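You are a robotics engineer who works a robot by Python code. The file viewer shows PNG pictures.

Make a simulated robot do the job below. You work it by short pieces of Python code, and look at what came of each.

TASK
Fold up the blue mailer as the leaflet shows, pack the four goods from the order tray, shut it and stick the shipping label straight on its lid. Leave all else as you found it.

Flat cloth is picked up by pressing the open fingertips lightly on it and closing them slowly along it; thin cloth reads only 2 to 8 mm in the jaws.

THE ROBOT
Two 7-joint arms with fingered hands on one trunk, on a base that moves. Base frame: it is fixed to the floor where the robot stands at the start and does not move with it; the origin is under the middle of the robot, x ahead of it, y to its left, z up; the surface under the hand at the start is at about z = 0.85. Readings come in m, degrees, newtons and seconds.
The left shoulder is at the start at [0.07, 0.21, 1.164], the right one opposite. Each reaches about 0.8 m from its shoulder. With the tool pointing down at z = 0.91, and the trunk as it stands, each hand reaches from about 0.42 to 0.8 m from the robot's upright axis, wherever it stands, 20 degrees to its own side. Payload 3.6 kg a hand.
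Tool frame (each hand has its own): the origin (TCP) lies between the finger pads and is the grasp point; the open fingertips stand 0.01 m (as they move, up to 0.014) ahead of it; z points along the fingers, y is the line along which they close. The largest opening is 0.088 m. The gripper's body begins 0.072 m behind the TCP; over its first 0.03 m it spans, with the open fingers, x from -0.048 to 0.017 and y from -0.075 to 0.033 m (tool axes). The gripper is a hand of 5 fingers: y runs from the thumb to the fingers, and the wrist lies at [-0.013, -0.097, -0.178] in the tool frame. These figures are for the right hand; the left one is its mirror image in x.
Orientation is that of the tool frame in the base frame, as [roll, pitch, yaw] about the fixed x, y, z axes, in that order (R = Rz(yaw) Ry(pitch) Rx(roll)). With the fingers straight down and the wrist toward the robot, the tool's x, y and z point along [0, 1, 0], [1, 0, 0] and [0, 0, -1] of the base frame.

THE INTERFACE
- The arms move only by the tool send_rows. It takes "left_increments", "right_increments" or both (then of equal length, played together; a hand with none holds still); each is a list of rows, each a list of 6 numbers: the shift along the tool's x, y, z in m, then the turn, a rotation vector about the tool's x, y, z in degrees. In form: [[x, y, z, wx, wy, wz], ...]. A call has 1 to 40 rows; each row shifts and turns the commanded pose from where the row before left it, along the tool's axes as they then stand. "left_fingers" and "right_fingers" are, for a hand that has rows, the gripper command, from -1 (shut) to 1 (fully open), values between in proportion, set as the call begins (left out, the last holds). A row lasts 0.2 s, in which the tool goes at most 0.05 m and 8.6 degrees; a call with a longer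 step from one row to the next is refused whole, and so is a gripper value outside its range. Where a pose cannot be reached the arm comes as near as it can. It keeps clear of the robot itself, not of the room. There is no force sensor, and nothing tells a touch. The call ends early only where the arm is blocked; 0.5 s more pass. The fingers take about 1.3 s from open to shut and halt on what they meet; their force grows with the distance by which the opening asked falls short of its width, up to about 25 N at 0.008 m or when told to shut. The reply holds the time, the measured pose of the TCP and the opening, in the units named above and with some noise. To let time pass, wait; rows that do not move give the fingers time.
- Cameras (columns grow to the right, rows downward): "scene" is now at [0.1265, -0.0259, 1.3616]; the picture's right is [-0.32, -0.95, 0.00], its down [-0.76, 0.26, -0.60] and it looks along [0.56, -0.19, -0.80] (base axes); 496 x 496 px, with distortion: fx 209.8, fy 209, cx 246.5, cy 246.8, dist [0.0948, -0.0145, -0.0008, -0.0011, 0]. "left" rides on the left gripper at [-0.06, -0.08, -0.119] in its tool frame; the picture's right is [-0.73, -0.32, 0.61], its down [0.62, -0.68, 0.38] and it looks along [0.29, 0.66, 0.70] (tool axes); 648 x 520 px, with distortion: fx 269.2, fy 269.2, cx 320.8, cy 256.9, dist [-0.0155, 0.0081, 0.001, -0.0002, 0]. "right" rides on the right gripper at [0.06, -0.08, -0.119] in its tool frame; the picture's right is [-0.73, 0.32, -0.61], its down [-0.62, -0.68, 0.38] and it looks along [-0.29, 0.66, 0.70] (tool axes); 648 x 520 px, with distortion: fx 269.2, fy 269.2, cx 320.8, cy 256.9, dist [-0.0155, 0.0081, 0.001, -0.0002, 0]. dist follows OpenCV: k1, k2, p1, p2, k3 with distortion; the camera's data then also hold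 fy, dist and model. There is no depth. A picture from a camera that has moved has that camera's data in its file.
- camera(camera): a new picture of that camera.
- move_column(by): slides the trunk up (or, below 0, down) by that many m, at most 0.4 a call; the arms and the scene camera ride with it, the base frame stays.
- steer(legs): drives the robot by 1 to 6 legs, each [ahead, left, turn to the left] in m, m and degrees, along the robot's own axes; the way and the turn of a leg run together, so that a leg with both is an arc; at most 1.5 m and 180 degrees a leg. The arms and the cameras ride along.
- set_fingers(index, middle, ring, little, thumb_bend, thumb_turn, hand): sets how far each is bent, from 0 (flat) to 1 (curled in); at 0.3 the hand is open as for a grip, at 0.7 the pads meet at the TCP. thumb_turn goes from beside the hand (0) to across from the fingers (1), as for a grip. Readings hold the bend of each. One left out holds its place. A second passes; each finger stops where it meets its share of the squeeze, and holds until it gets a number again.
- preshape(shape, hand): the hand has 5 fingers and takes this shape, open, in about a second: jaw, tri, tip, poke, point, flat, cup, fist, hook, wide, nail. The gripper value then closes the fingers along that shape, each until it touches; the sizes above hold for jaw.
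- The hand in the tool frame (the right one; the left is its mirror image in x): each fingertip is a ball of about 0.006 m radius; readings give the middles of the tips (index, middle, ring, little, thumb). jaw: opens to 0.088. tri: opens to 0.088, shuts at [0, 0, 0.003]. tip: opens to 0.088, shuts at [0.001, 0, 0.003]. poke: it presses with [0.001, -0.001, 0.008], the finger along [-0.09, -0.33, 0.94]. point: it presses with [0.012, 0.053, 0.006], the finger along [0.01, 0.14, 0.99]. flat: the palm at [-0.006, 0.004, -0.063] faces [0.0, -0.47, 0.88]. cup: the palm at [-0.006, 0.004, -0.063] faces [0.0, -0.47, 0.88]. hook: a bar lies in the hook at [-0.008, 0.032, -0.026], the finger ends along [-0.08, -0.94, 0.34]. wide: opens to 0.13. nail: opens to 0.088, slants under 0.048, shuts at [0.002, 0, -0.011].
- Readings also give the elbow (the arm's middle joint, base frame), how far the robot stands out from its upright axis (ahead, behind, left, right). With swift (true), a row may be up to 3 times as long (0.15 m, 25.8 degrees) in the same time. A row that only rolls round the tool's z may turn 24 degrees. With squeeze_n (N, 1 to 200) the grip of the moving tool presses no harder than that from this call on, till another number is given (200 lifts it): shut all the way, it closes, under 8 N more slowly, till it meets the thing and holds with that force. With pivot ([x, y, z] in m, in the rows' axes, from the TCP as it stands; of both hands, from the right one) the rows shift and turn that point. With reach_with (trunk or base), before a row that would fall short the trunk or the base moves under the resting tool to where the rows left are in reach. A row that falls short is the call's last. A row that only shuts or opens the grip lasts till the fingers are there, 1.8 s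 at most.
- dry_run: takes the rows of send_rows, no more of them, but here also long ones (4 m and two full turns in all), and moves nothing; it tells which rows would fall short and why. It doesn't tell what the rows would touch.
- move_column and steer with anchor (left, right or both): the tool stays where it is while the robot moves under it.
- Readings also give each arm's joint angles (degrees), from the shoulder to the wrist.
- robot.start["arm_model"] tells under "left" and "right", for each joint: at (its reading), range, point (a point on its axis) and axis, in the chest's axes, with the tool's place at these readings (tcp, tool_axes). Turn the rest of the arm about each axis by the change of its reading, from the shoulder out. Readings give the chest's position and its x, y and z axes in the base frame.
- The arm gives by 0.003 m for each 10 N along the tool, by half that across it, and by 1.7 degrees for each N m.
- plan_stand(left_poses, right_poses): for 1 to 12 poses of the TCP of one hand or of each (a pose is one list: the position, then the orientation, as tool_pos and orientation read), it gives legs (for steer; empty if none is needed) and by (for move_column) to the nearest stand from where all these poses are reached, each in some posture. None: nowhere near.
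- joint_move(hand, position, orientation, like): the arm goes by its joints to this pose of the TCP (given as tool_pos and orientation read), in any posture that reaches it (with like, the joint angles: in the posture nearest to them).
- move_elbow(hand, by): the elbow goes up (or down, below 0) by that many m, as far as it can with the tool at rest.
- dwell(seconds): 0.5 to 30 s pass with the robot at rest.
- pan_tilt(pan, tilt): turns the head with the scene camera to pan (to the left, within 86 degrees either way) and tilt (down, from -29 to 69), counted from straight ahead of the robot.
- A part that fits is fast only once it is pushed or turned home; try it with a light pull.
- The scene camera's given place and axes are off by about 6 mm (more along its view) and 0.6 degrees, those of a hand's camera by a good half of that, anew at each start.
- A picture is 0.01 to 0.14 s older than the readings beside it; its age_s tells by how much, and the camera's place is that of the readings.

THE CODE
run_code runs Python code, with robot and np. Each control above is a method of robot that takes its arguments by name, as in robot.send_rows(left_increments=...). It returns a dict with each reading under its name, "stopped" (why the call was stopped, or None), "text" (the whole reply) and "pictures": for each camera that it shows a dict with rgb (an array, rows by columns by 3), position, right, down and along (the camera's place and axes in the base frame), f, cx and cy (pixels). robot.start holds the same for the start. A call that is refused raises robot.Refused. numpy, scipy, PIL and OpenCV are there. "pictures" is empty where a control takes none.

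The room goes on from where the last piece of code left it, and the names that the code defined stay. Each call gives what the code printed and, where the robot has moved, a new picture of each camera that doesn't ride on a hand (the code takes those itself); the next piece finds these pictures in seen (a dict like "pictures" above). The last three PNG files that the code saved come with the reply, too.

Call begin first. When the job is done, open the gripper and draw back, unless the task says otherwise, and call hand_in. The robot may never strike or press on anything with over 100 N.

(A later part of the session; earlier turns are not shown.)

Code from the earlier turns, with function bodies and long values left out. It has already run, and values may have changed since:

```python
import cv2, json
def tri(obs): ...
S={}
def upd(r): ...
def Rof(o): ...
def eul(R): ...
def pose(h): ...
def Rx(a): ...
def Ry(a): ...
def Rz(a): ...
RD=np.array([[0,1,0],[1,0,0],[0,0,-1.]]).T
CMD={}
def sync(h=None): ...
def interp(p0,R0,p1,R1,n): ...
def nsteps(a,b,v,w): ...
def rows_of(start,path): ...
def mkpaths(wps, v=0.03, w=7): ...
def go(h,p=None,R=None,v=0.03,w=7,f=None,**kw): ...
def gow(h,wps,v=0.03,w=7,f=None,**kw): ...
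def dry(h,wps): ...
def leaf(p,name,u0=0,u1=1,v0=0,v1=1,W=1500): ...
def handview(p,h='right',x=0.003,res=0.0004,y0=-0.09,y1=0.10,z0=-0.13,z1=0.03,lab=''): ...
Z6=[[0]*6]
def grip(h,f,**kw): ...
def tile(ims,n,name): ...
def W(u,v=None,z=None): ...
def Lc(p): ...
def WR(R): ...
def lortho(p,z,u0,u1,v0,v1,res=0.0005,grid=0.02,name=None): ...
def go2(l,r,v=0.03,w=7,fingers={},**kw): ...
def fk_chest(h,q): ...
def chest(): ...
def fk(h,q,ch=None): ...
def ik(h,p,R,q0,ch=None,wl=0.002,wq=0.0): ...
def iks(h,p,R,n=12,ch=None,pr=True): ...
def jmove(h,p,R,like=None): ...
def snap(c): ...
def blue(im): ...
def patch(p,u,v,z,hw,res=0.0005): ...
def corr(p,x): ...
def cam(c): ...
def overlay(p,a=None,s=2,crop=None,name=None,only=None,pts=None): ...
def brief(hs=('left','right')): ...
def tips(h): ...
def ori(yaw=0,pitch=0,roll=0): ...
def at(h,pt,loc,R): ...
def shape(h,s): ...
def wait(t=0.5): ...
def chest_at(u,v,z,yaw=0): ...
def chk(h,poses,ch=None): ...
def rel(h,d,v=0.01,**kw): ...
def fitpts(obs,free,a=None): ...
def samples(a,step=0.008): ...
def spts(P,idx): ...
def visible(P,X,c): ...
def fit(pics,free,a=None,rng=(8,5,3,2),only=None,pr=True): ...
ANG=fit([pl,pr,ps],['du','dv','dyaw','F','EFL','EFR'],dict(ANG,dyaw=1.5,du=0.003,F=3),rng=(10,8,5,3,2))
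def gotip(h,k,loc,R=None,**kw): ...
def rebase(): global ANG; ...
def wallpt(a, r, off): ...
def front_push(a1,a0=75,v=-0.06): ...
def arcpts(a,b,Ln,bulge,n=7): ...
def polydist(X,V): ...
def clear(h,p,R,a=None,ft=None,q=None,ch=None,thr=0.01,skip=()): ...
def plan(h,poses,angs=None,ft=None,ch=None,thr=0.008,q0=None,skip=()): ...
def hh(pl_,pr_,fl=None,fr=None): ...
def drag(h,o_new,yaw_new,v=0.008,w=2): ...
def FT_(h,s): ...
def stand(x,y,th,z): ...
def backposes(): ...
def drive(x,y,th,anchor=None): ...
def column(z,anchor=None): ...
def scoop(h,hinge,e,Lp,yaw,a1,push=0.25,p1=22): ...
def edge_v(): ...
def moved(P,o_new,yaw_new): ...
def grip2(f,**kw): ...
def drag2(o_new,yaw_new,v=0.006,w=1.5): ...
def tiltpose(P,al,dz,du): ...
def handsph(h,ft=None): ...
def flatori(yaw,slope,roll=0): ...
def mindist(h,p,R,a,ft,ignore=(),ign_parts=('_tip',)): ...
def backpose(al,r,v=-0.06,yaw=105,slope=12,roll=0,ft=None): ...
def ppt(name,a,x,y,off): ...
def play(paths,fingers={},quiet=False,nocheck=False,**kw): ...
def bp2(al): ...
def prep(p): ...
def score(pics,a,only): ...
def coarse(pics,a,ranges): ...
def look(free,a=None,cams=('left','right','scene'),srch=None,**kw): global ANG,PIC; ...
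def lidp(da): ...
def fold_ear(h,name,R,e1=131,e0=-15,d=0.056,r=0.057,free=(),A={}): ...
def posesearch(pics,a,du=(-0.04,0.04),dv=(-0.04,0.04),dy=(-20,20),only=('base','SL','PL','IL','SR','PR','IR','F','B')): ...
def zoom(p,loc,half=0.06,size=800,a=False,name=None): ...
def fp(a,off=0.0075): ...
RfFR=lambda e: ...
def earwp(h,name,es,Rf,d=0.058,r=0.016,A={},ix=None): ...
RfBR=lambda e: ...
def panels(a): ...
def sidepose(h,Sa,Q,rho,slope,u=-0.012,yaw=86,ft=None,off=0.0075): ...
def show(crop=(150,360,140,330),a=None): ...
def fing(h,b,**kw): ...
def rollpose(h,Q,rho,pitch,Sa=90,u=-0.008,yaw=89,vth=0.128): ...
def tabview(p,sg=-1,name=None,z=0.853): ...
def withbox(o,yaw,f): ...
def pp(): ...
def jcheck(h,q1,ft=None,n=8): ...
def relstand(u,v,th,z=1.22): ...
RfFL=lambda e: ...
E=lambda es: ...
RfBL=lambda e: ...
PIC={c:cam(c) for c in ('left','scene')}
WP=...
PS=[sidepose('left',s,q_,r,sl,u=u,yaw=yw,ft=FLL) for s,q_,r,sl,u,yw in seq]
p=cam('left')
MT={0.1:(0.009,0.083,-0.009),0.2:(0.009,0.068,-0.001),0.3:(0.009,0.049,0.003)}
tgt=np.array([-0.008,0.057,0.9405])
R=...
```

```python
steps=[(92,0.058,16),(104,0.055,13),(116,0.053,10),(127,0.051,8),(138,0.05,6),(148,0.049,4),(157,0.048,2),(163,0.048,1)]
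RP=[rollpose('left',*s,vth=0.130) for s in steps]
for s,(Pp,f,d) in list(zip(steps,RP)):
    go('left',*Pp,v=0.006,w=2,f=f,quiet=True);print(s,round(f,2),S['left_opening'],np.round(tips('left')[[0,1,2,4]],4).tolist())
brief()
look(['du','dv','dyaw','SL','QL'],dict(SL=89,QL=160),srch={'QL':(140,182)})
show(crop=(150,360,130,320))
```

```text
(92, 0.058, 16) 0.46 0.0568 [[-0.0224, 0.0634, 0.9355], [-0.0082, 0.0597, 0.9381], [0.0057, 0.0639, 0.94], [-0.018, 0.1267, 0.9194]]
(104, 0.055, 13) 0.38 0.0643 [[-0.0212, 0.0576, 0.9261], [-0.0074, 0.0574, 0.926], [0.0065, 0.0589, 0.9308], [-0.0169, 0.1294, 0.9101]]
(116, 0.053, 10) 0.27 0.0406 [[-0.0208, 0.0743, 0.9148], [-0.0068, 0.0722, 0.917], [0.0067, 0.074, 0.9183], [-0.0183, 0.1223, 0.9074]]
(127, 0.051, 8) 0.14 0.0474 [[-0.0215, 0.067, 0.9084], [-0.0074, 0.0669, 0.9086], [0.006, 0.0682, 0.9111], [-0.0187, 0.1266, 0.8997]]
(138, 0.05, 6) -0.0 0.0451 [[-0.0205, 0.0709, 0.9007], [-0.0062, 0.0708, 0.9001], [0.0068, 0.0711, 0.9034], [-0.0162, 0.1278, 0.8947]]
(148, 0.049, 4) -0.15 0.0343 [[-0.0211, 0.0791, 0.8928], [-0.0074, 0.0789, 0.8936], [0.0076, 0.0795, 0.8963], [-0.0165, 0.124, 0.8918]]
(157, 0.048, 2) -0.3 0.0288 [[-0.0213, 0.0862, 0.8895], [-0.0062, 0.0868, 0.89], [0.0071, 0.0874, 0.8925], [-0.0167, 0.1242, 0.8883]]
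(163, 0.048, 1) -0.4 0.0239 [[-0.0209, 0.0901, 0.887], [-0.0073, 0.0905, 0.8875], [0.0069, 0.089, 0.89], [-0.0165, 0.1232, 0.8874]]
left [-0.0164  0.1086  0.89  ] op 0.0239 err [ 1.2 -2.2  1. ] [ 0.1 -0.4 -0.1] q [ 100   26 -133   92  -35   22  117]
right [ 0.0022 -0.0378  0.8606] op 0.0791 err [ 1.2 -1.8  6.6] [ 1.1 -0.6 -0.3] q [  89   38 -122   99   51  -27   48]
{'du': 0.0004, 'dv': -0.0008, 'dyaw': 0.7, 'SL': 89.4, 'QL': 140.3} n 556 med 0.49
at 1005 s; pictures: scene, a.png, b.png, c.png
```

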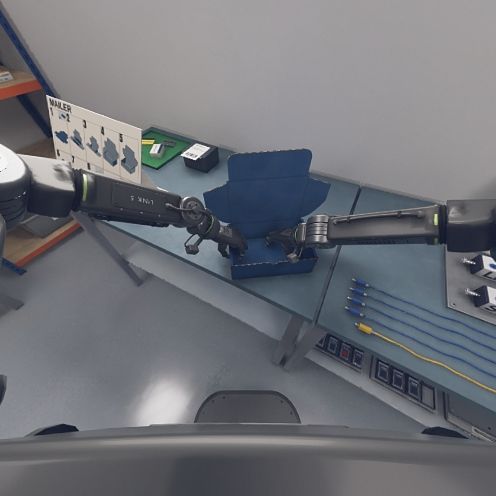

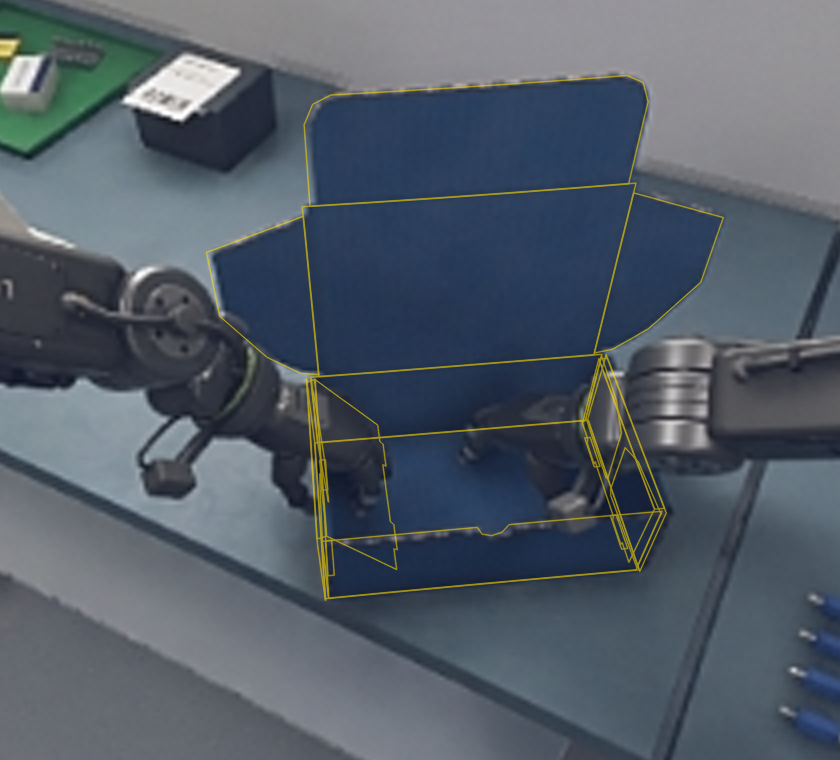

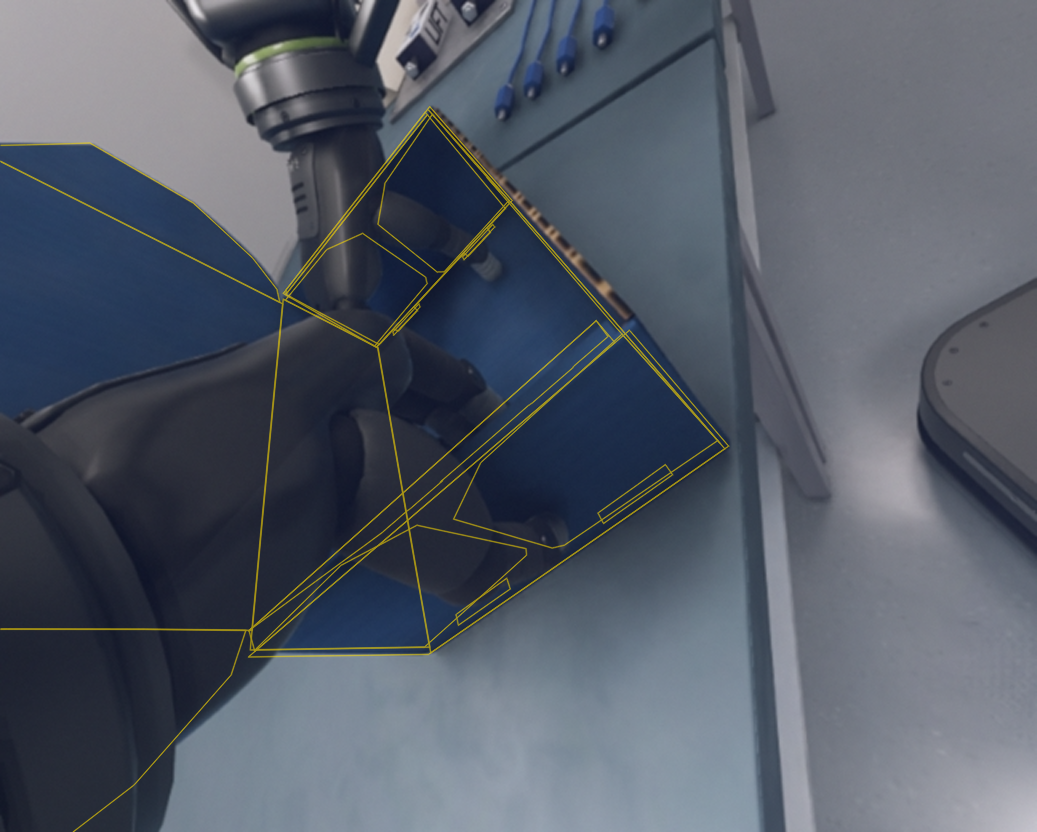

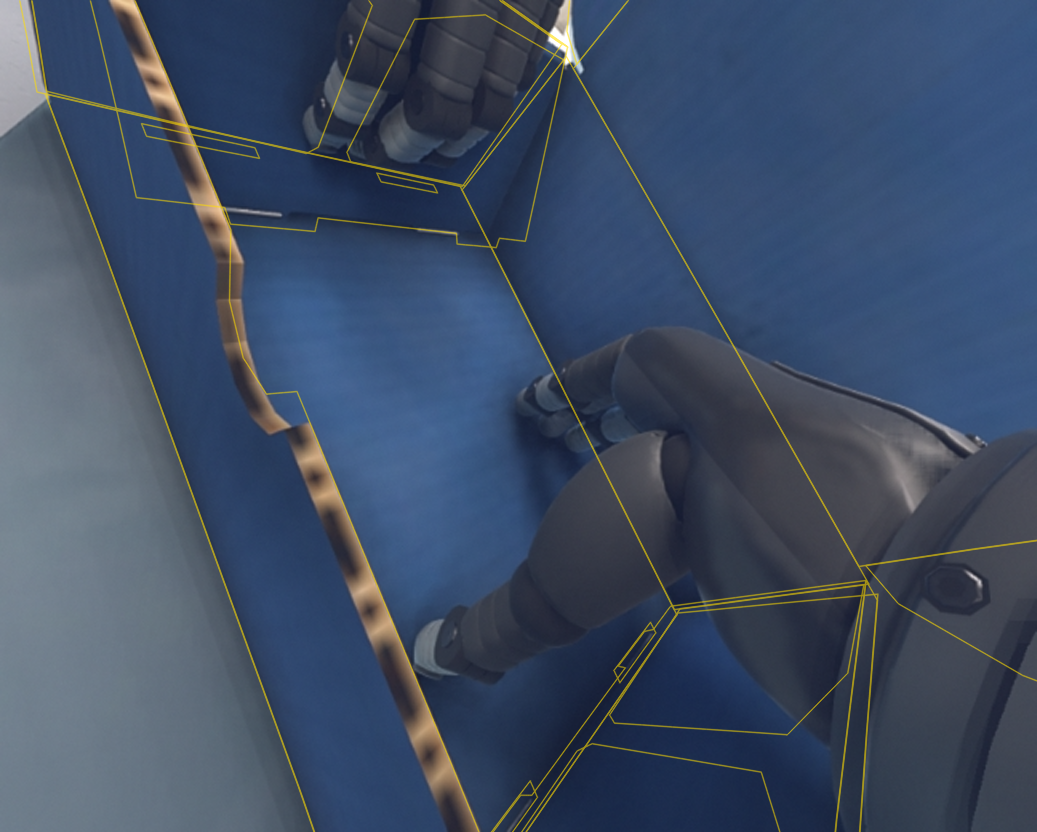

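```python
ANG.update(QL=162,dv=-0.003,dyaw=0.8)
go('left',CMD['left'][0]+WR(np.eye(3))@[0,0,0.001],None,f=-1.0,quiet=True);wait(0.5)
th=np.array(S['left_fingertips'][4]);thw=tips('left')[4];print(th,thw,S['left_opening'])
for pt in(6,11,16,20,24):
    go('left',*at('left',th,thw+[-0.001,0.0015,0],ori(-89,pt)),v=0.004,w=1.5,f=-1.0);print(pt,S['left_opening'],np.round(tips('left')[[0,1,2,4]],4).tolist())
    if S['left_opening']<0.0086: break
PIC={c:cam(c) for c in ('left','right','scene')}
ANG.update(QL=179)
i1=zoom(PIC['right'],(0.01,0.105,0.865),half=0.07,size=700);i2=zoom(PIC['right'],(0.01,0.105,0.865),half=0.07,size=700,a=None);tile([i1,i2],2,'a.png');overlay(PIC['left'],s=1.6,name='c.png')
```

```text
[-0.0003 -0.0136  0.0014] [-0.01662772  0.12476133  0.88746659] 0.0178
left [-0.0163  0.1119  0.8882] op 0.0169 err [ 0.8 -1.  -2.1] [ 0.1 -0.1 -0.3] q [  96   31 -128   91  -34   23  111]
6 0.0169 [[-0.0209, 0.0956, 0.8867], [-0.0071, 0.0957, 0.8865], [0.0074, 0.0977, 0.8889], [-0.0159, 0.1231, 0.8846]]
left [-0.0173  0.1129  0.8898] op 0.0157 err [-0.2 -0.3 -1.6] [ 0.4  0.  -0.4] q [  91   35 -123   91  -32   24  106]
11 0.0157 [[-0.0215, 0.1, 0.8902], [-0.0081, 0.0986, 0.8908], [0.0062, 0.0992, 0.8919], [-0.0171, 0.1223, 0.8869]]
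left [-0.0172  0.1134  0.8901] op 0.015 err [-0.1 -0.2 -2.5] [ 0.2  0.1 -0.3] q [  86   38 -117   91  -30   26  100]
16 0.015 [[-0.0216, 0.101, 0.892], [-0.0081, 0.101, 0.892], [0.0066, 0.1011, 0.8934], [-0.0171, 0.1225, 0.8864]]
left [-0.017   0.1135  0.8905] op 0.0143 err [ 0.1 -0.4 -2.9] [ 0.3  0.3 -0.4] q [  81   40 -112   90  -28   28   95]
20 0.0143 [[-0.0214, 0.1013, 0.8932], [-0.0079, 0.1013, 0.8932], [0.0068, 0.1014, 0.8946], [-0.0169, 0.1224, 0.8862]]
left [-0.0155  0.1152  0.8914] op 0.0139 err [ 1.6  0.8 -2.9] [ 0.4  0.2 -0.4] q [  77   42 -107   89  -26   30   90]
24 0.0139 [[-0.02, 0.1039, 0.8938], [-0.0067, 0.1038, 0.8939], [0.0075, 0.1034, 0.896], [-0.0154, 0.1237, 0.8865]]
at 1015 s; pictures: scene, a.png, c.png
```

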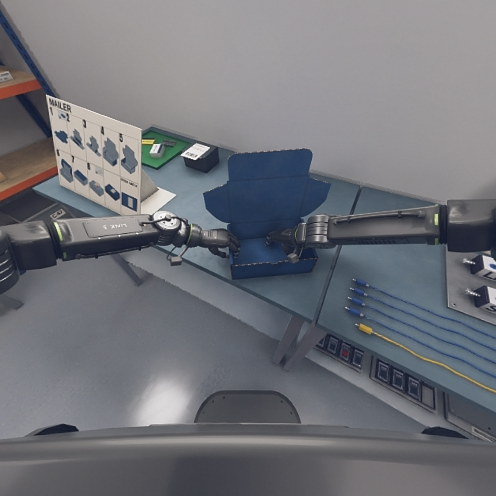

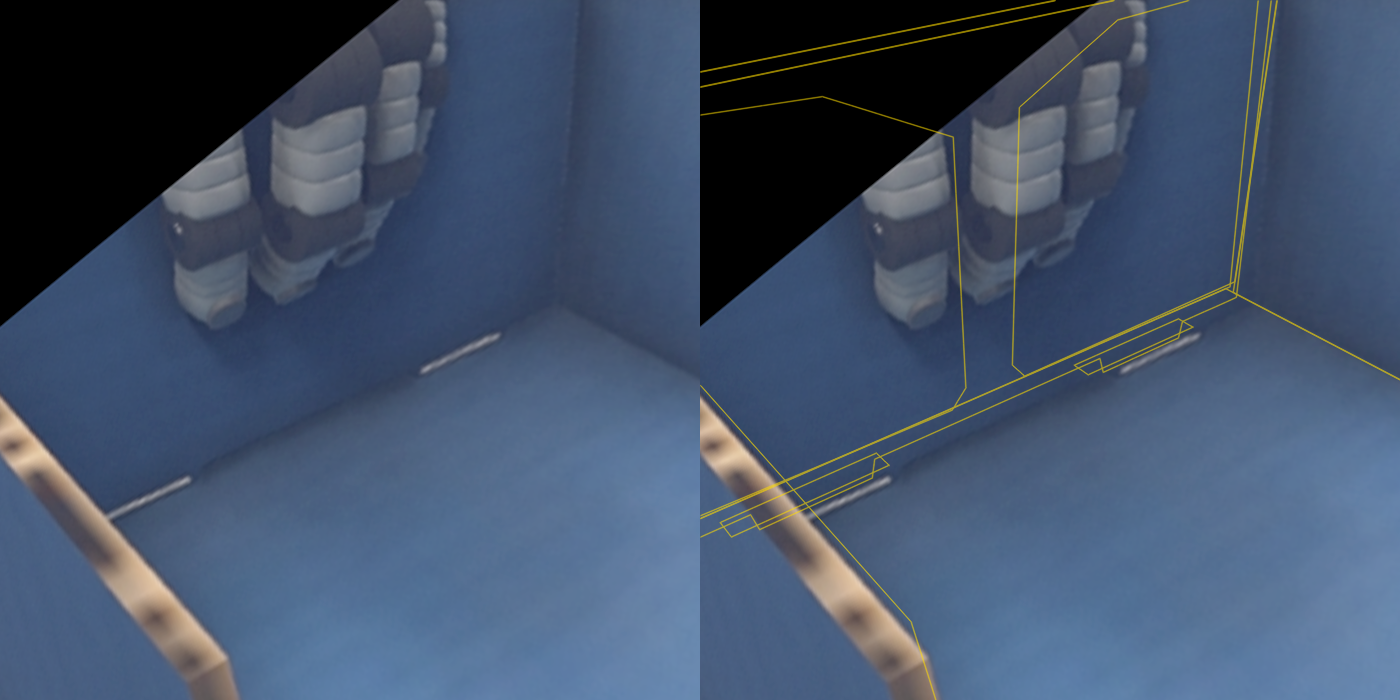

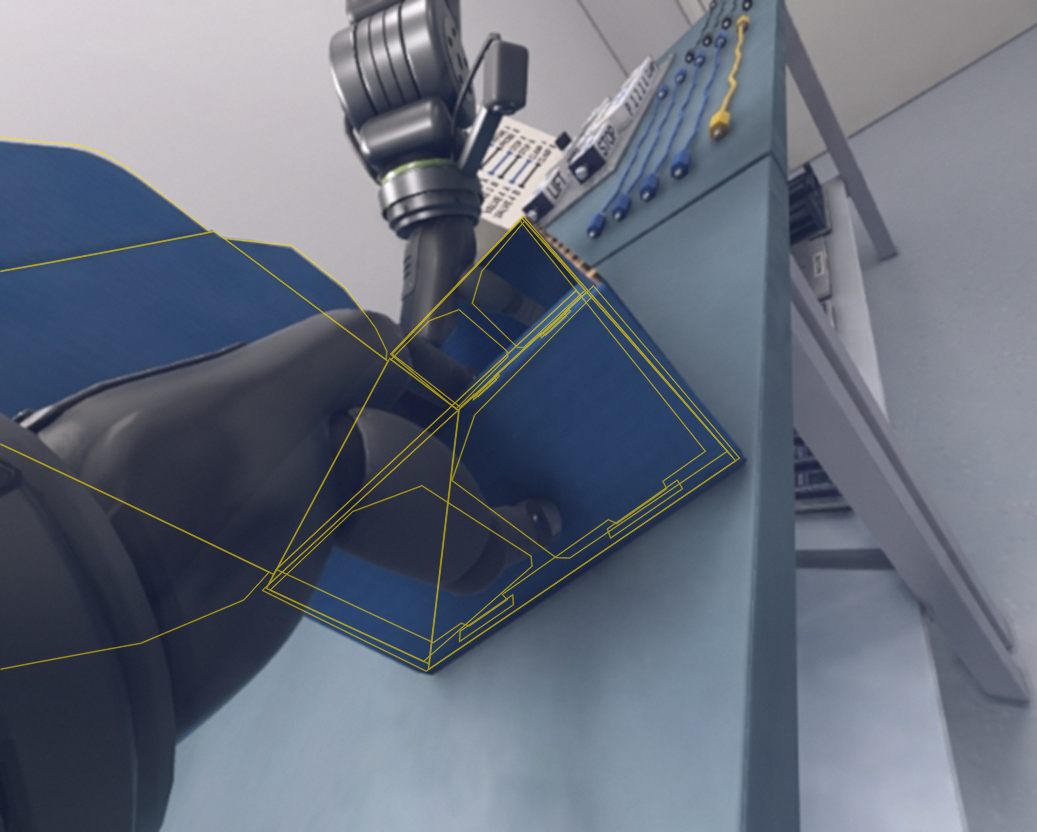

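```python
for pt,dz,dv in((24,-0.003,0.001),(28,-0.003,0.001),(31,-0.003,0.002)):
    go('left',*at('left',th,thw+[-0.001,dv,dz],ori(-89,pt)),v=0.003,w=1.5,f=-1.0);wait(0.5);print(pt,S['left_opening'],np.round(tips('left')[[0,1,2,4]],4).tolist())
    if S['left_opening']<0.0086: break
PIC={c:cam(c) for c in ('left','right','scene')}
i1=zoom(PIC['right'],(0.01,0.105,0.865),half=0.07,size=700);i2=zoom(PIC['left'],(-0.07,0.115,0.925),half=0.03,size=700);tile([i1,i2],2,'a.png')
```

```text
left [-0.0158  0.1149  0.891 ] op 0.0138 err [ 1.3  1.  -0.3] [ 0.4  0.2 -0.5] q [  77   42 -107   88  -26   30   90]
24 0.0138 [[-0.0198, 0.1048, 0.8935], [-0.007, 0.1035, 0.8936], [0.0072, 0.1031, 0.8957], [-0.0157, 0.1235, 0.8862]]
left [-0.0158  0.1139  0.8905] op 0.0146 err [ 1.3 -0.5 -1.6] [ 0.9  0.8 -1. ] q [  73   43 -103   87  -24   32   86]
28 0.0146 [[-0.0196, 0.1049, 0.8939], [-0.007, 0.1035, 0.8953], [0.0074, 0.1048, 0.8969], [-0.0156, 0.1221, 0.8851]]
left [-0.0157  0.1139  0.8909] op 0.0147 err [ 1.5 -1.9 -1.8] [ 1.8  1.  -0.9] q [  70   43 -100   86  -22   33   82]
31 0.0147 [[-0.0194, 0.1052, 0.8946], [-0.0068, 0.1038, 0.8961], [0.0069, 0.1064, 0.8973], [-0.0154, 0.1233, 0.885]]
at 1022 s; pictures: scene, a.png
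```

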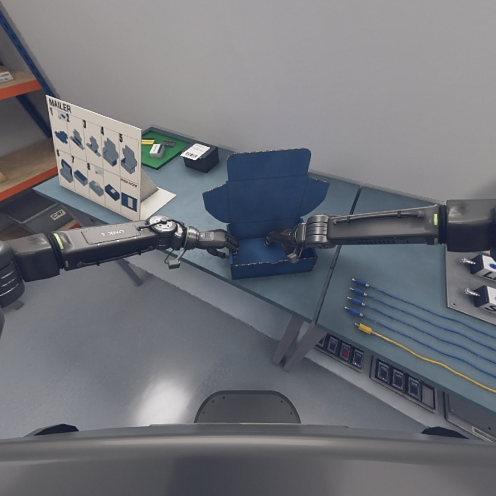

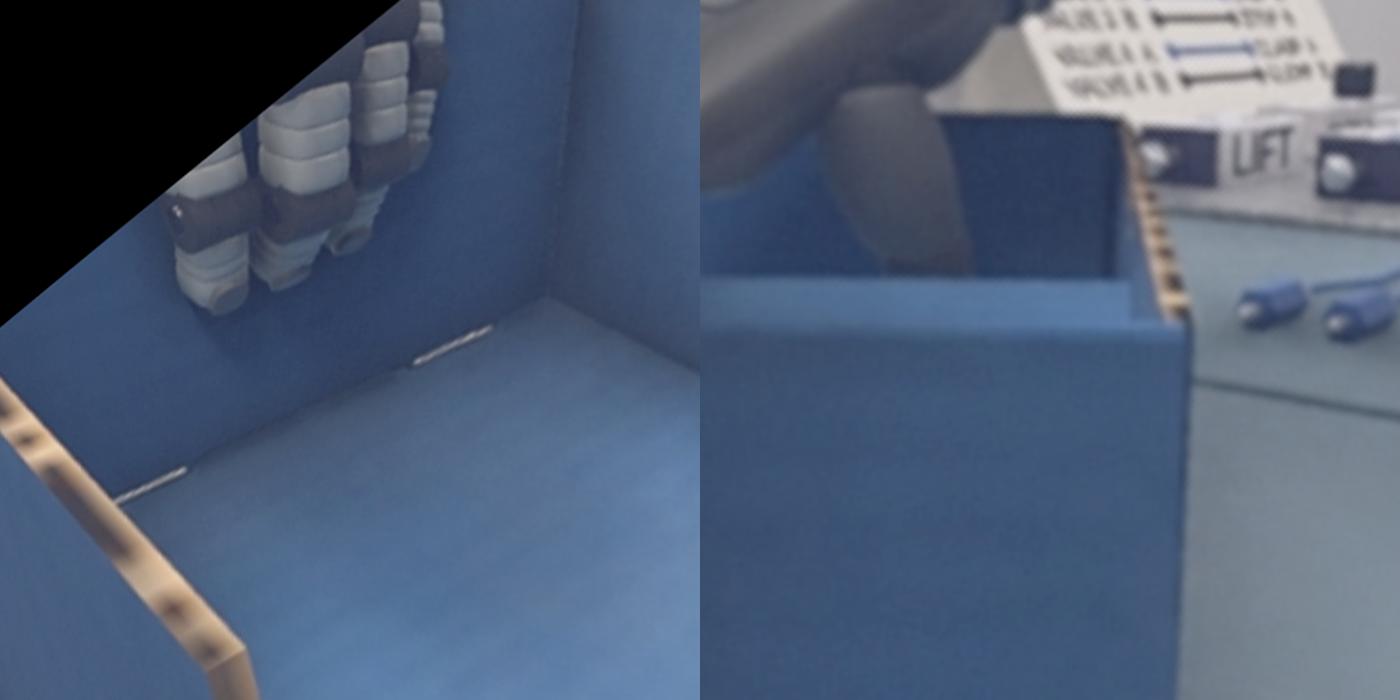

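```python
go('left',*at('left',th,thw+[-0.001,0.0,-0.002],ori(-89,18)),v=0.003,w=1.5,f=-1.0);print(S['left_opening'],np.round(tips('left')[[0,1,2,4]],4).tolist())
ims=[zoom(cam('right'),(0.01,0.105,0.865),half=0.07,size=700)]
grip('left',-0.5);wait(0.3);print(S['left_opening'],np.round(tips('left')[[0,1,2,4]],4).tolist())
ims.append(zoom(cam('right'),(0.01,0.105,0.865),half=0.07,size=700))
tile(ims,2,'a.png')
```

```text
left [-0.0157  0.1137  0.8909] op 0.0089 err [ 1.4  1.4 -0.1] [ 0.1 -0.2 -0.2] q [  84   40 -114   90  -29   27   97]
0.0089 [[-0.0213, 0.1048, 0.8914], [-0.0068, 0.1041, 0.8923], [0.0069, 0.1053, 0.8957], [-0.0163, 0.1216, 0.8865]]
Traceback (most recent call last):
  File "code149", line 3, in <module>
    grip('left',-0.5);wait(0.3);print(S['left_opening'],np.round(tips('left')[[0,1,2,4]],4).tolist())
                      ~~~~^^^^^
  File "code20", line 73, in wait
    def wait(t=0.5): upd(robot.dwell(seconds=t))
                         ~~~~~~~~~~~^^^^^^^^^^^
Refused: 0.3 is not a number from 0.5 to 30
at 1028 s; pictures: scene
```

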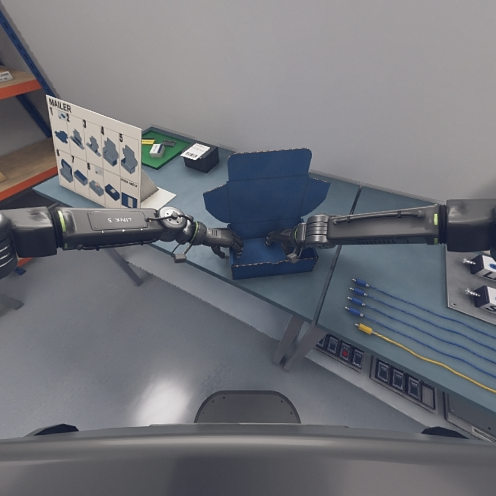

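```python
wait(0.5);print(S['left_opening'],np.round(tips('left')[[0,1,2,4]],4).tolist())
ims.append(zoom(cam('right'),(0.01,0.105,0.865),half=0.07,size=700))
tile(ims,2,'a.png')
```

```text
0.0226 [[-0.0217, 0.0923, 0.8941], [-0.007, 0.0948, 0.8929], [0.0074, 0.0928, 0.8972], [-0.0162, 0.1266, 0.884]]
at 1030 s; pictures: scene, a.png
```

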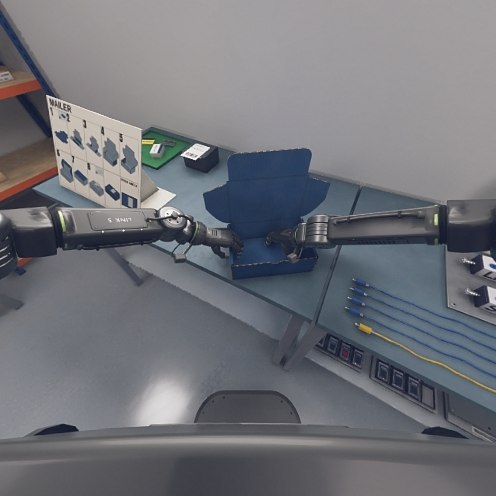

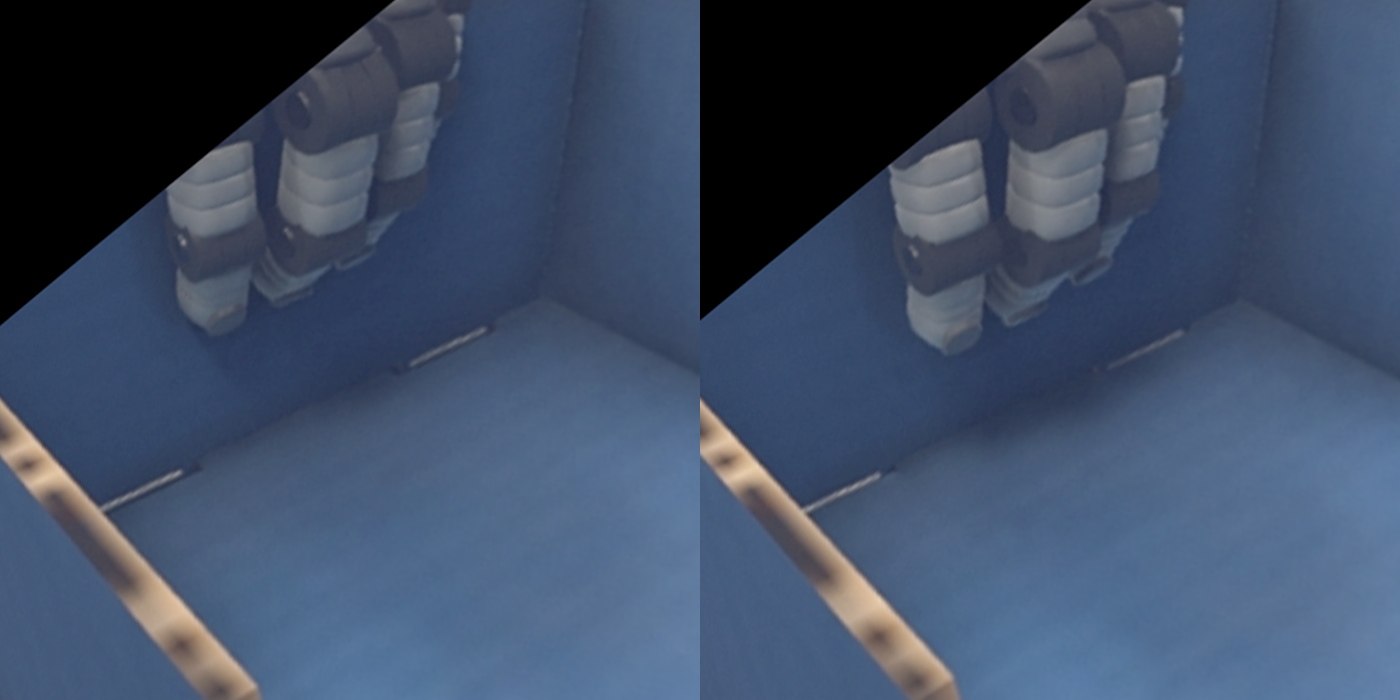

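```python
go('left',W(-0.016,0.1115,0.888),ori(-89,10),v=0.003,w=3,quiet=True);grip('left',-1);print(S['left_opening'])
go('left',W(-0.016,0.1115,0.8865),ori(-89,2),v=0.003,w=2);
ims=[zoom(cam('right'),(0.01,0.105,0.865),half=0.07,size=700)]
rel('left',(0,0,0.002),quiet=True);grip('left',0.0);wait(0.5)
gow('left',[(W(-0.016,0.112,0.96),ori(-89,8))],v=0.015)
ims.append(zoom(cam('right'),(0.01,0.105,0.865),half=0.07,size=700))
rel('right',(0,0,0.02),v=0.008,quiet=True);gow('right',[(W(-0.005,-0.037,0.975),CMD['right'][1])],v=0.02)
tile(ims,2,'d.png')
look(['du','dv','dyaw','SL','SR','F','B','L','T','DL','DR'],dict(QL=180,SL=90,SR=90,EBL=90,EFL=90,dv=-0.003))
overlay(PIC['left'],s=1.6,name='b.png');overlay(PIC['right'],s=1.6,name='c.png')
```

```text
0.0015
left [-0.0145  0.1082  0.8872] op 0.0008 err [ 1.5 -3.3  0.7] [-0.1 -0.1 -0.3] q [  99   27 -132   91  -34   23  115]
left [-0.0161  0.1105  0.9615] op 0.0435 err [-0.1 -1.5  1.5] [-0.  -0.1  0.1] q [ 106   34 -127   97  -32   27  116]
right [-0.0046 -0.0367  0.975 ] op 0.0822 err [0.4 0.3 0. ] [-0.  -0.1 -0.1] q [ 106   41 -122  109   71  -34   39]
{'du': 0.001, 'dv': -0.0019, 'dyaw': 1.8, 'SL': 90.6, 'SR': 88.0, 'F': 90.2, 'B': 86.2, 'L': 0.5, 'T': 3.3, 'DL': 7.1, 'DR': 4.1} n 750 med 0.32
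at 1045 s; pictures: scene, d.png, b.png, c.png
```

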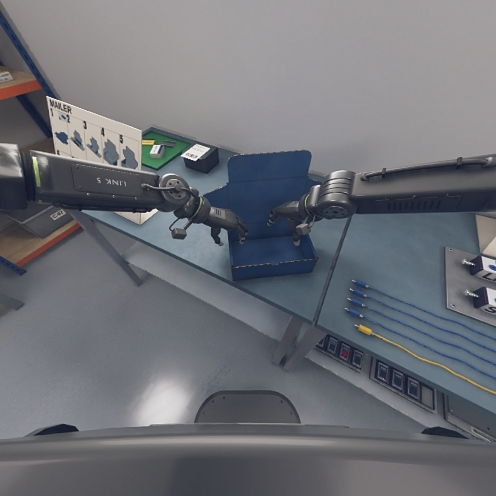

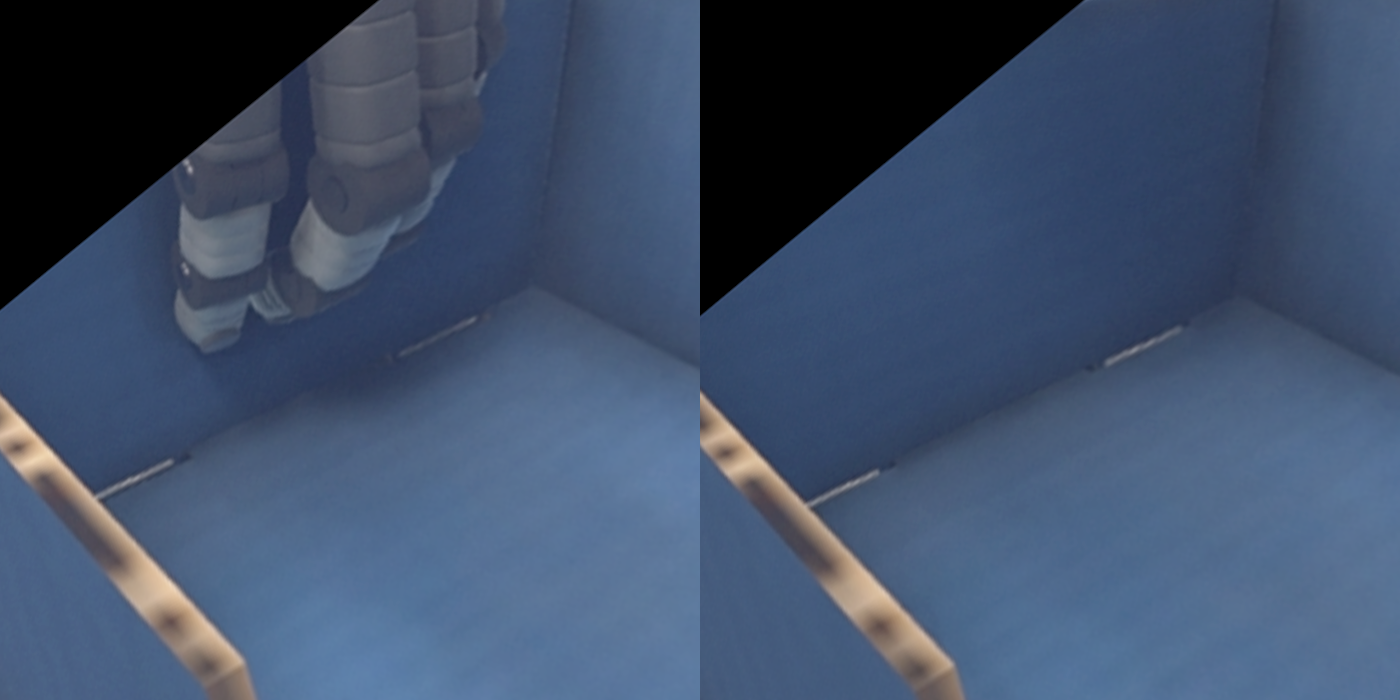

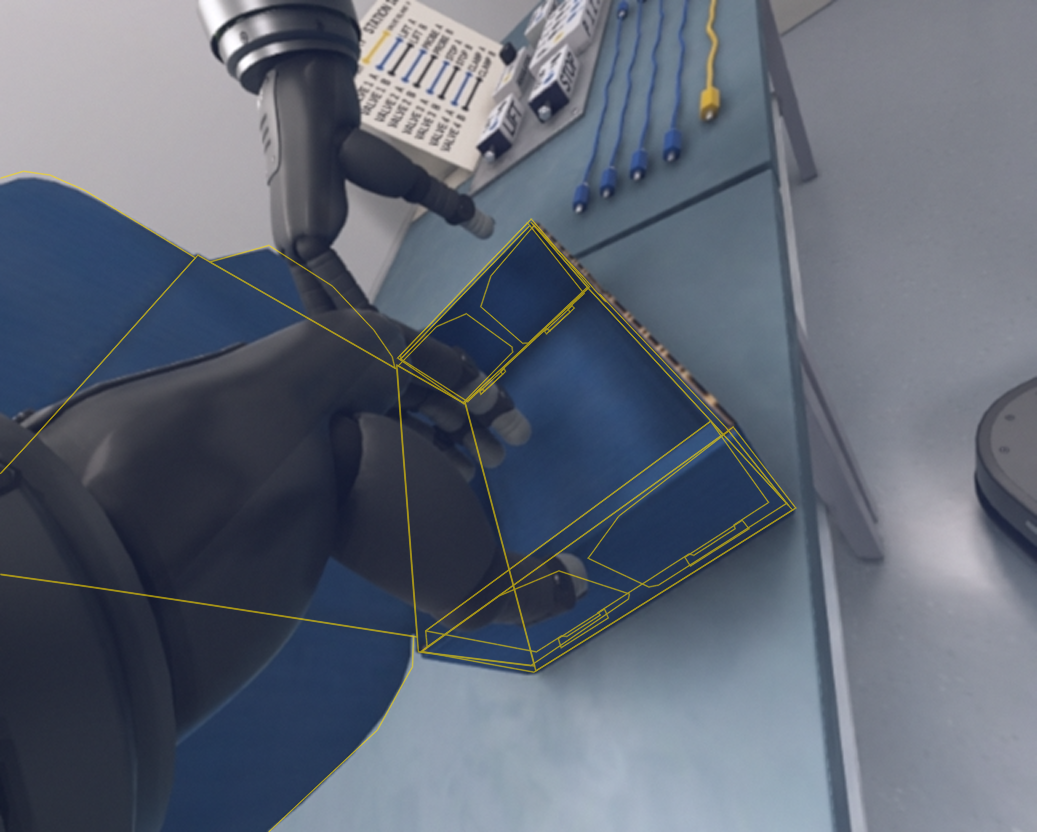

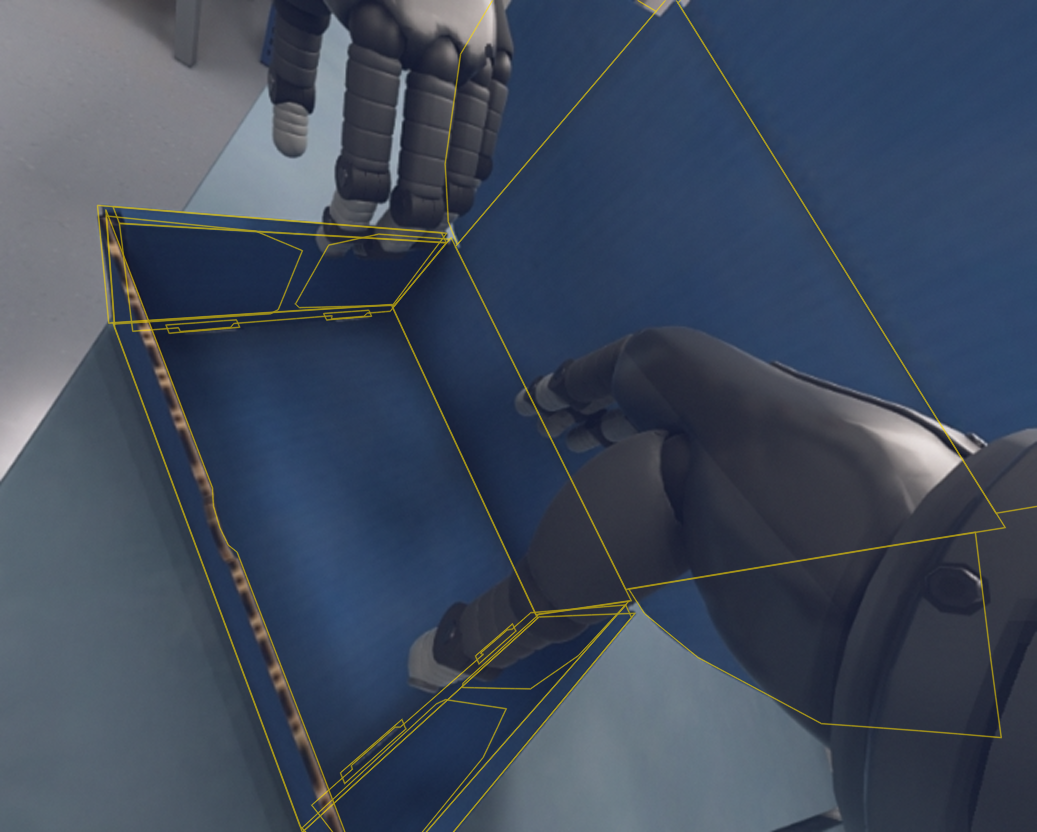

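```python
rebase()
shape('right','tri')
R1=[(W(-0.0765,-0.08,0.972),ori(3,0))];L1=[(W(-0.016,0.1155,0.96),ori(-88,6))]
plan('right',R1+[(W(-0.0765,-0.08,0.914),ori(3,0))],ft=FT_('right','tri'))
tg=((0.42,-0.44),20)
Pz=withbox(*tg,lambda:{'left':(W(-0.016,0.1155,0.912),ori(-88,6)),'right':(W(-0.0765,-0.08,0.914),ori(3,0))})
for h in Pz: plan(h,[Pz[h]],thr=-1)
go2(L1,R1,v=0.02,w=5,fingers={'left':-0.1,'right':-0.2})
look(['du','dv','dyaw','F']);rebase()
go2([(W(-0.016,0.1155,0.912),ori(-88,6))],[(W(-0.0765,-0.08,0.914),ori(3,0))],v=0.012)
grip2(-1,squeeze_n=15);brief()
```

```text
BOX {'o': array([ 0.38726203, -0.47581955,  0.        ]), 'yaw': 41.255299419166455}
r [-0.077 -0.08   0.972] [  98   55 -113  129   46  -62   79] m15 | 
r [-0.077 -0.08   0.914] [  85   54 -110  125   35  -61   80] m19 | 
l [0.075 0.119 0.912] [  84   17 -111   46  -31   65   87] m16 | 
r [-0.052 -0.041  0.914] [  99   33 -124  119   42  -71  114] m10 | 
left [-0.0147  0.1144  0.9593] op 0.0399 err [ 1.3 -1.1 -0.7] [-0.1  0.  -0.2] q [ 107   33 -131   98  -33   23  119]
right [-0.0769 -0.0799  0.9716] op 0.0346 err [-0.4  0.1 -0.4] [-0.1 -0.1 -0.1] q [ 102   53 -119  130   44  -60   82]
{'du': -0.0003, 'dv': -0.001, 'dyaw': 0.1, 'F': 89.7} n 813 med 0.41
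BOX {'o': array([ 0.38765313, -0.47675058,  0.        ]), 'yaw': 41.337321048370626}
left [-0.0153  0.1145  0.912 ] op 0.0399 err [ 0.7 -1.   0. ] [-0.1  0.  -0.2] q [ 100   32 -131   96  -34   20  116]
right [-0.077  -0.0787  0.9135] op 0.0346 err [-0.5  1.3 -0.5] [-0.1 -0.1 -0.1] q [  95   51 -122  126   34  -57   88]
left [-0.0154  0.1144  0.912 ] op 0.0059 err [ 0.6 -1.1  0. ] [-0.1  0.  -0.2] q [ 100   32 -131   96  -34   20  116]
right [-0.077  -0.0797  0.9143] op 0.0006 err [-0.5  0.3  0.3] [-0.1 -0.1 -0.1] q [  95   51 -122  126   34  -57   88]
at 1053 s; pictures: scene
```

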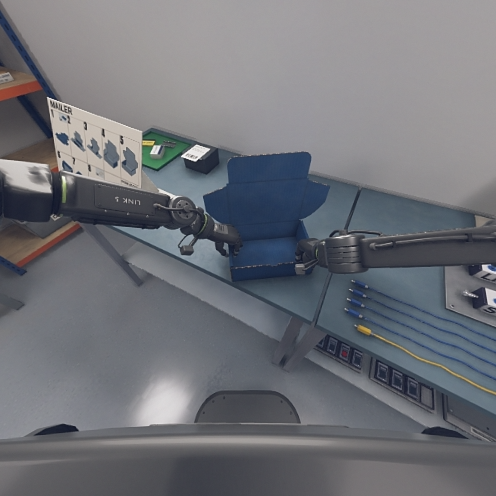

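```python
drag2((0.42,-0.44),20)
upd(robot.send_rows(left_increments=Z6,right_increments=Z6,left_fingers=-0.1,right_fingers=-0.2,squeeze_n=200))
go2([(W(-0.016,0.1155,0.975),ori(-88,6))],[(W(-0.0765,-0.08,0.975),ori(8,0))],v=0.015)
look(['du','dv','dyaw','F','B','L','T','DL','DR']);rebase()
overlay(PIC['scene'],s=2,name='a.png');overlay(PIC['left'],s=1.6,name='b.png');overlay(PIC['right'],s=1.6,name='c.png')
```

```text
left [0.077  0.1182 0.9113] op 0.0017 err [ 1.3 -1.5 -0.7] [-0.4  0.  -0.3] q [  85   17 -114   46  -28   64   86]
right [-0.0505 -0.0397  0.914 ] op 0.0008 err [1.3 0.8 0. ] [-0.   0.1  0.3] q [  93   35 -118  119   41  -74  110]
left [-0.0141  0.1155  0.9761] op 0.04 err [1.9 0.  1.1] [-0.1 -0.   0.1] q [  92   20 -114   53  -28   65   91]
right [-0.0758 -0.0794  0.9742] op 0.0353 err [ 0.7  0.6 -0.8] [-0.1  0.2  0.1] q [ 103   38 -119  123   48  -71  104]
{'du': 0.0002, 'dv': 0.0011, 'dyaw': -1.2, 'F': 89.6, 'B': 86.9, 'L': 0.7, 'T': -0.8, 'DL': -6.1, 'DR': 1.3} n 831 med 0.41
BOX {'o': array([ 0.41983444, -0.43884939,  0.        ]), 'yaw': 18.78382981607345}
at 1059 s; pictures: scene, a.png, b.png, c.png
```

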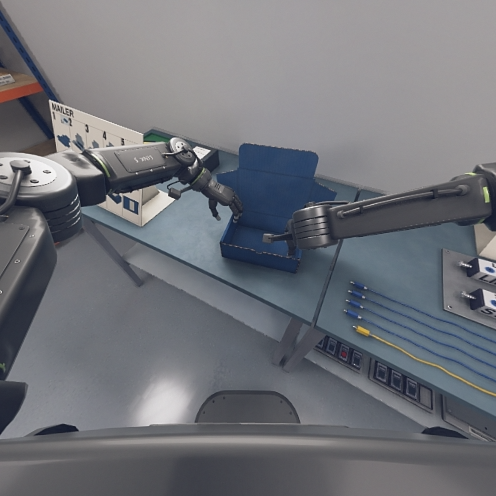

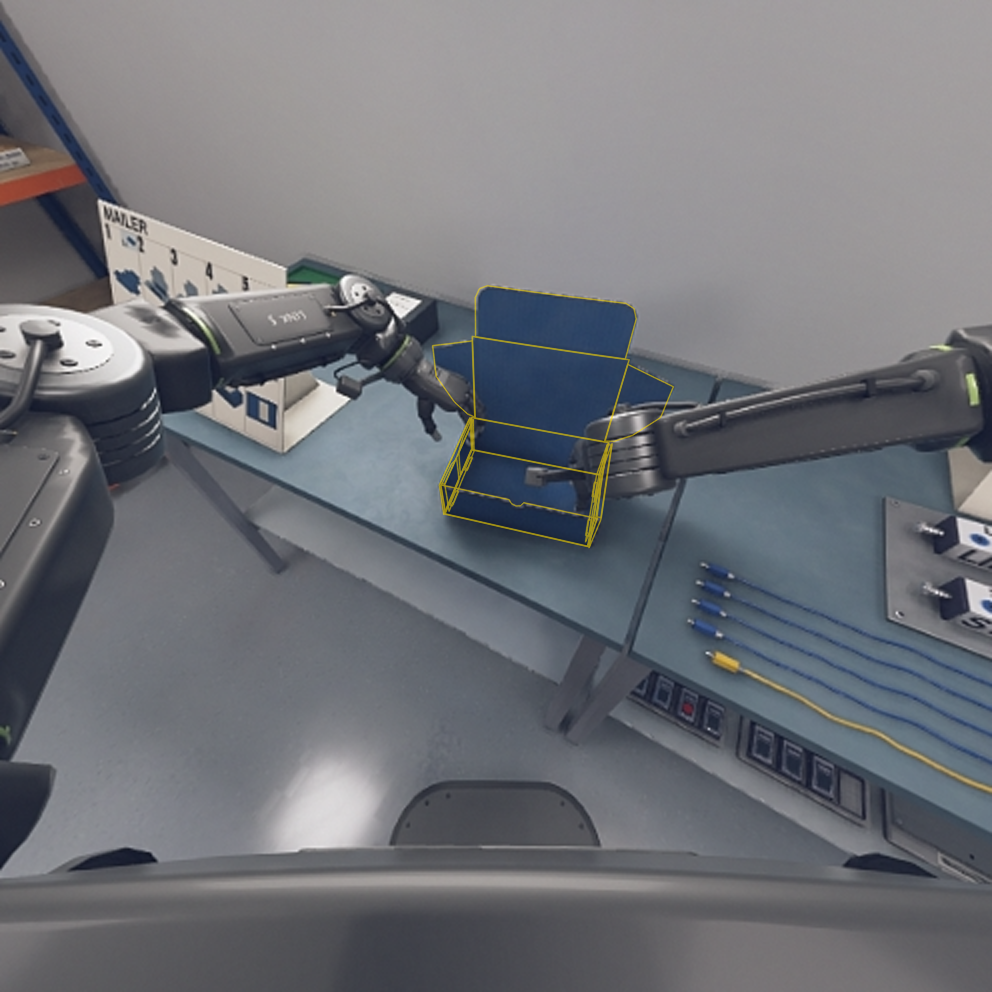

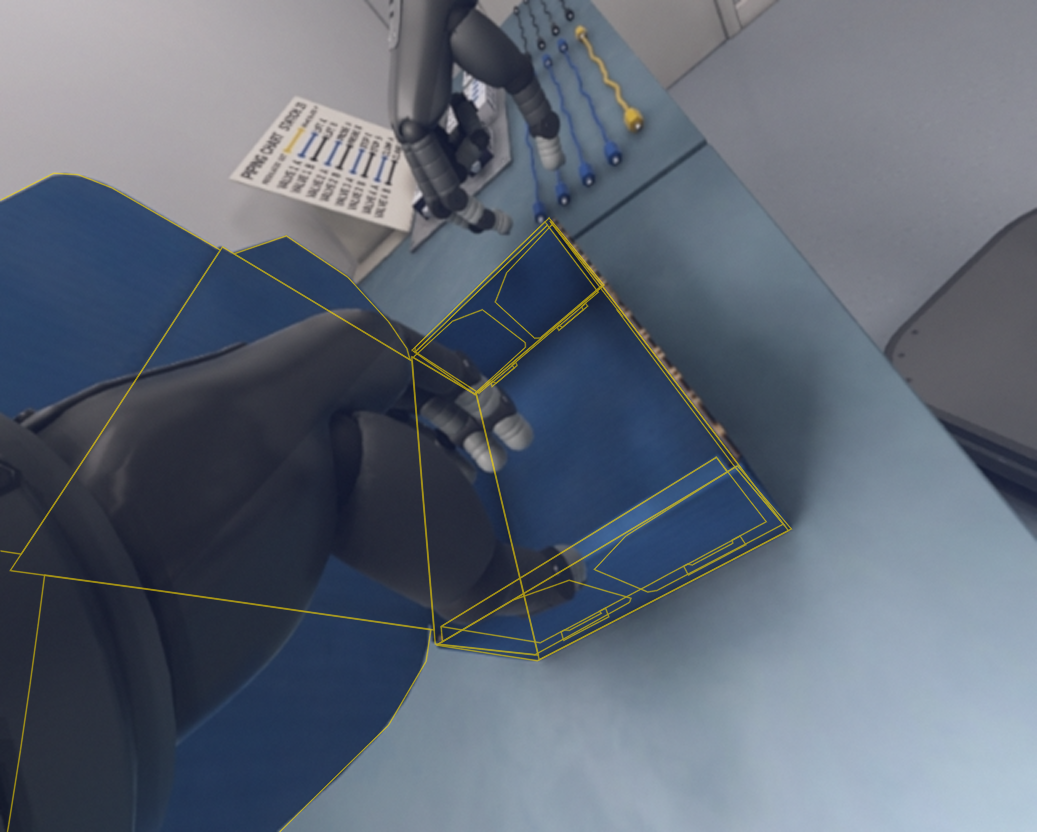

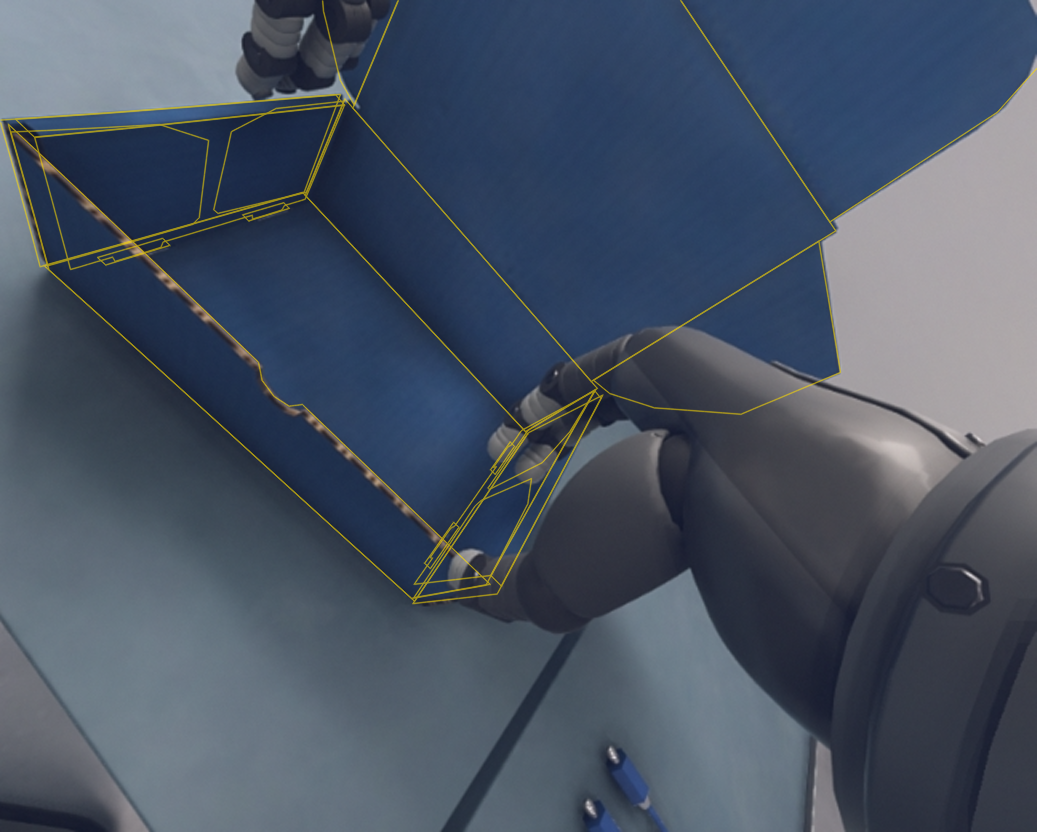

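```python
drive(-0.22,-0.78,30)
column(1.40)
print(S['stands out'],S['trunk travel left (down, up)'])
def robpose(h,x,y,z,yaw=0,pitch=0):
    X,Y,T=S['robot x, y, heading'];return (np.array([X,Y,0])+Rz(T)@np.array([x,y,z]),Rz(T)@Rz(yaw)@Ry(-pitch)@RD)
PL_=robpose('left',0.50,0.16,1.16,-35,15);PR_=robpose('right',0.50,-0.16,1.16,35,15)
plan('left',[robpose('left',0.56,0.14,1.16,-80,15),robpose('left',0.54,0.15,1.16,-55,20),PL_]);plan('right',[PR_])
ims=[]
for pan in (20,70):
    upd(robot.pan_tilt(pan=pan,tilt=35));ims.append(cam('scene'))
tile([cv2.resize(p['rgb'],None,fx=1.6,fy=1.6,interpolation=cv2.INTER_CUBIC) for p in ims],2,'a.png')
```

```text
None [-0.2201, -0.7822, 29.9] []
None [-0.215, -0.7778, 1.3989] []
[0.673, 0.267, 0.367, 0.451] [-0.935, 0.005]
l [-0.194  0.126  1.16 ] [  90   47 -106   83  -36   44  106] m37 | 
l [-0.215  0.132  1.16 ] [ 104   56 -128  106  -40    9  127] m19 | 
l [-0.257  0.134  1.16 ] [ 108   61 -130  124   30  -26   68] m17 | 
r [-0.195 -0.18   1.16 ] [  92   65 -111  123   40  -30   52] m21 |
at 1068 s; pictures: scene, a.png
```

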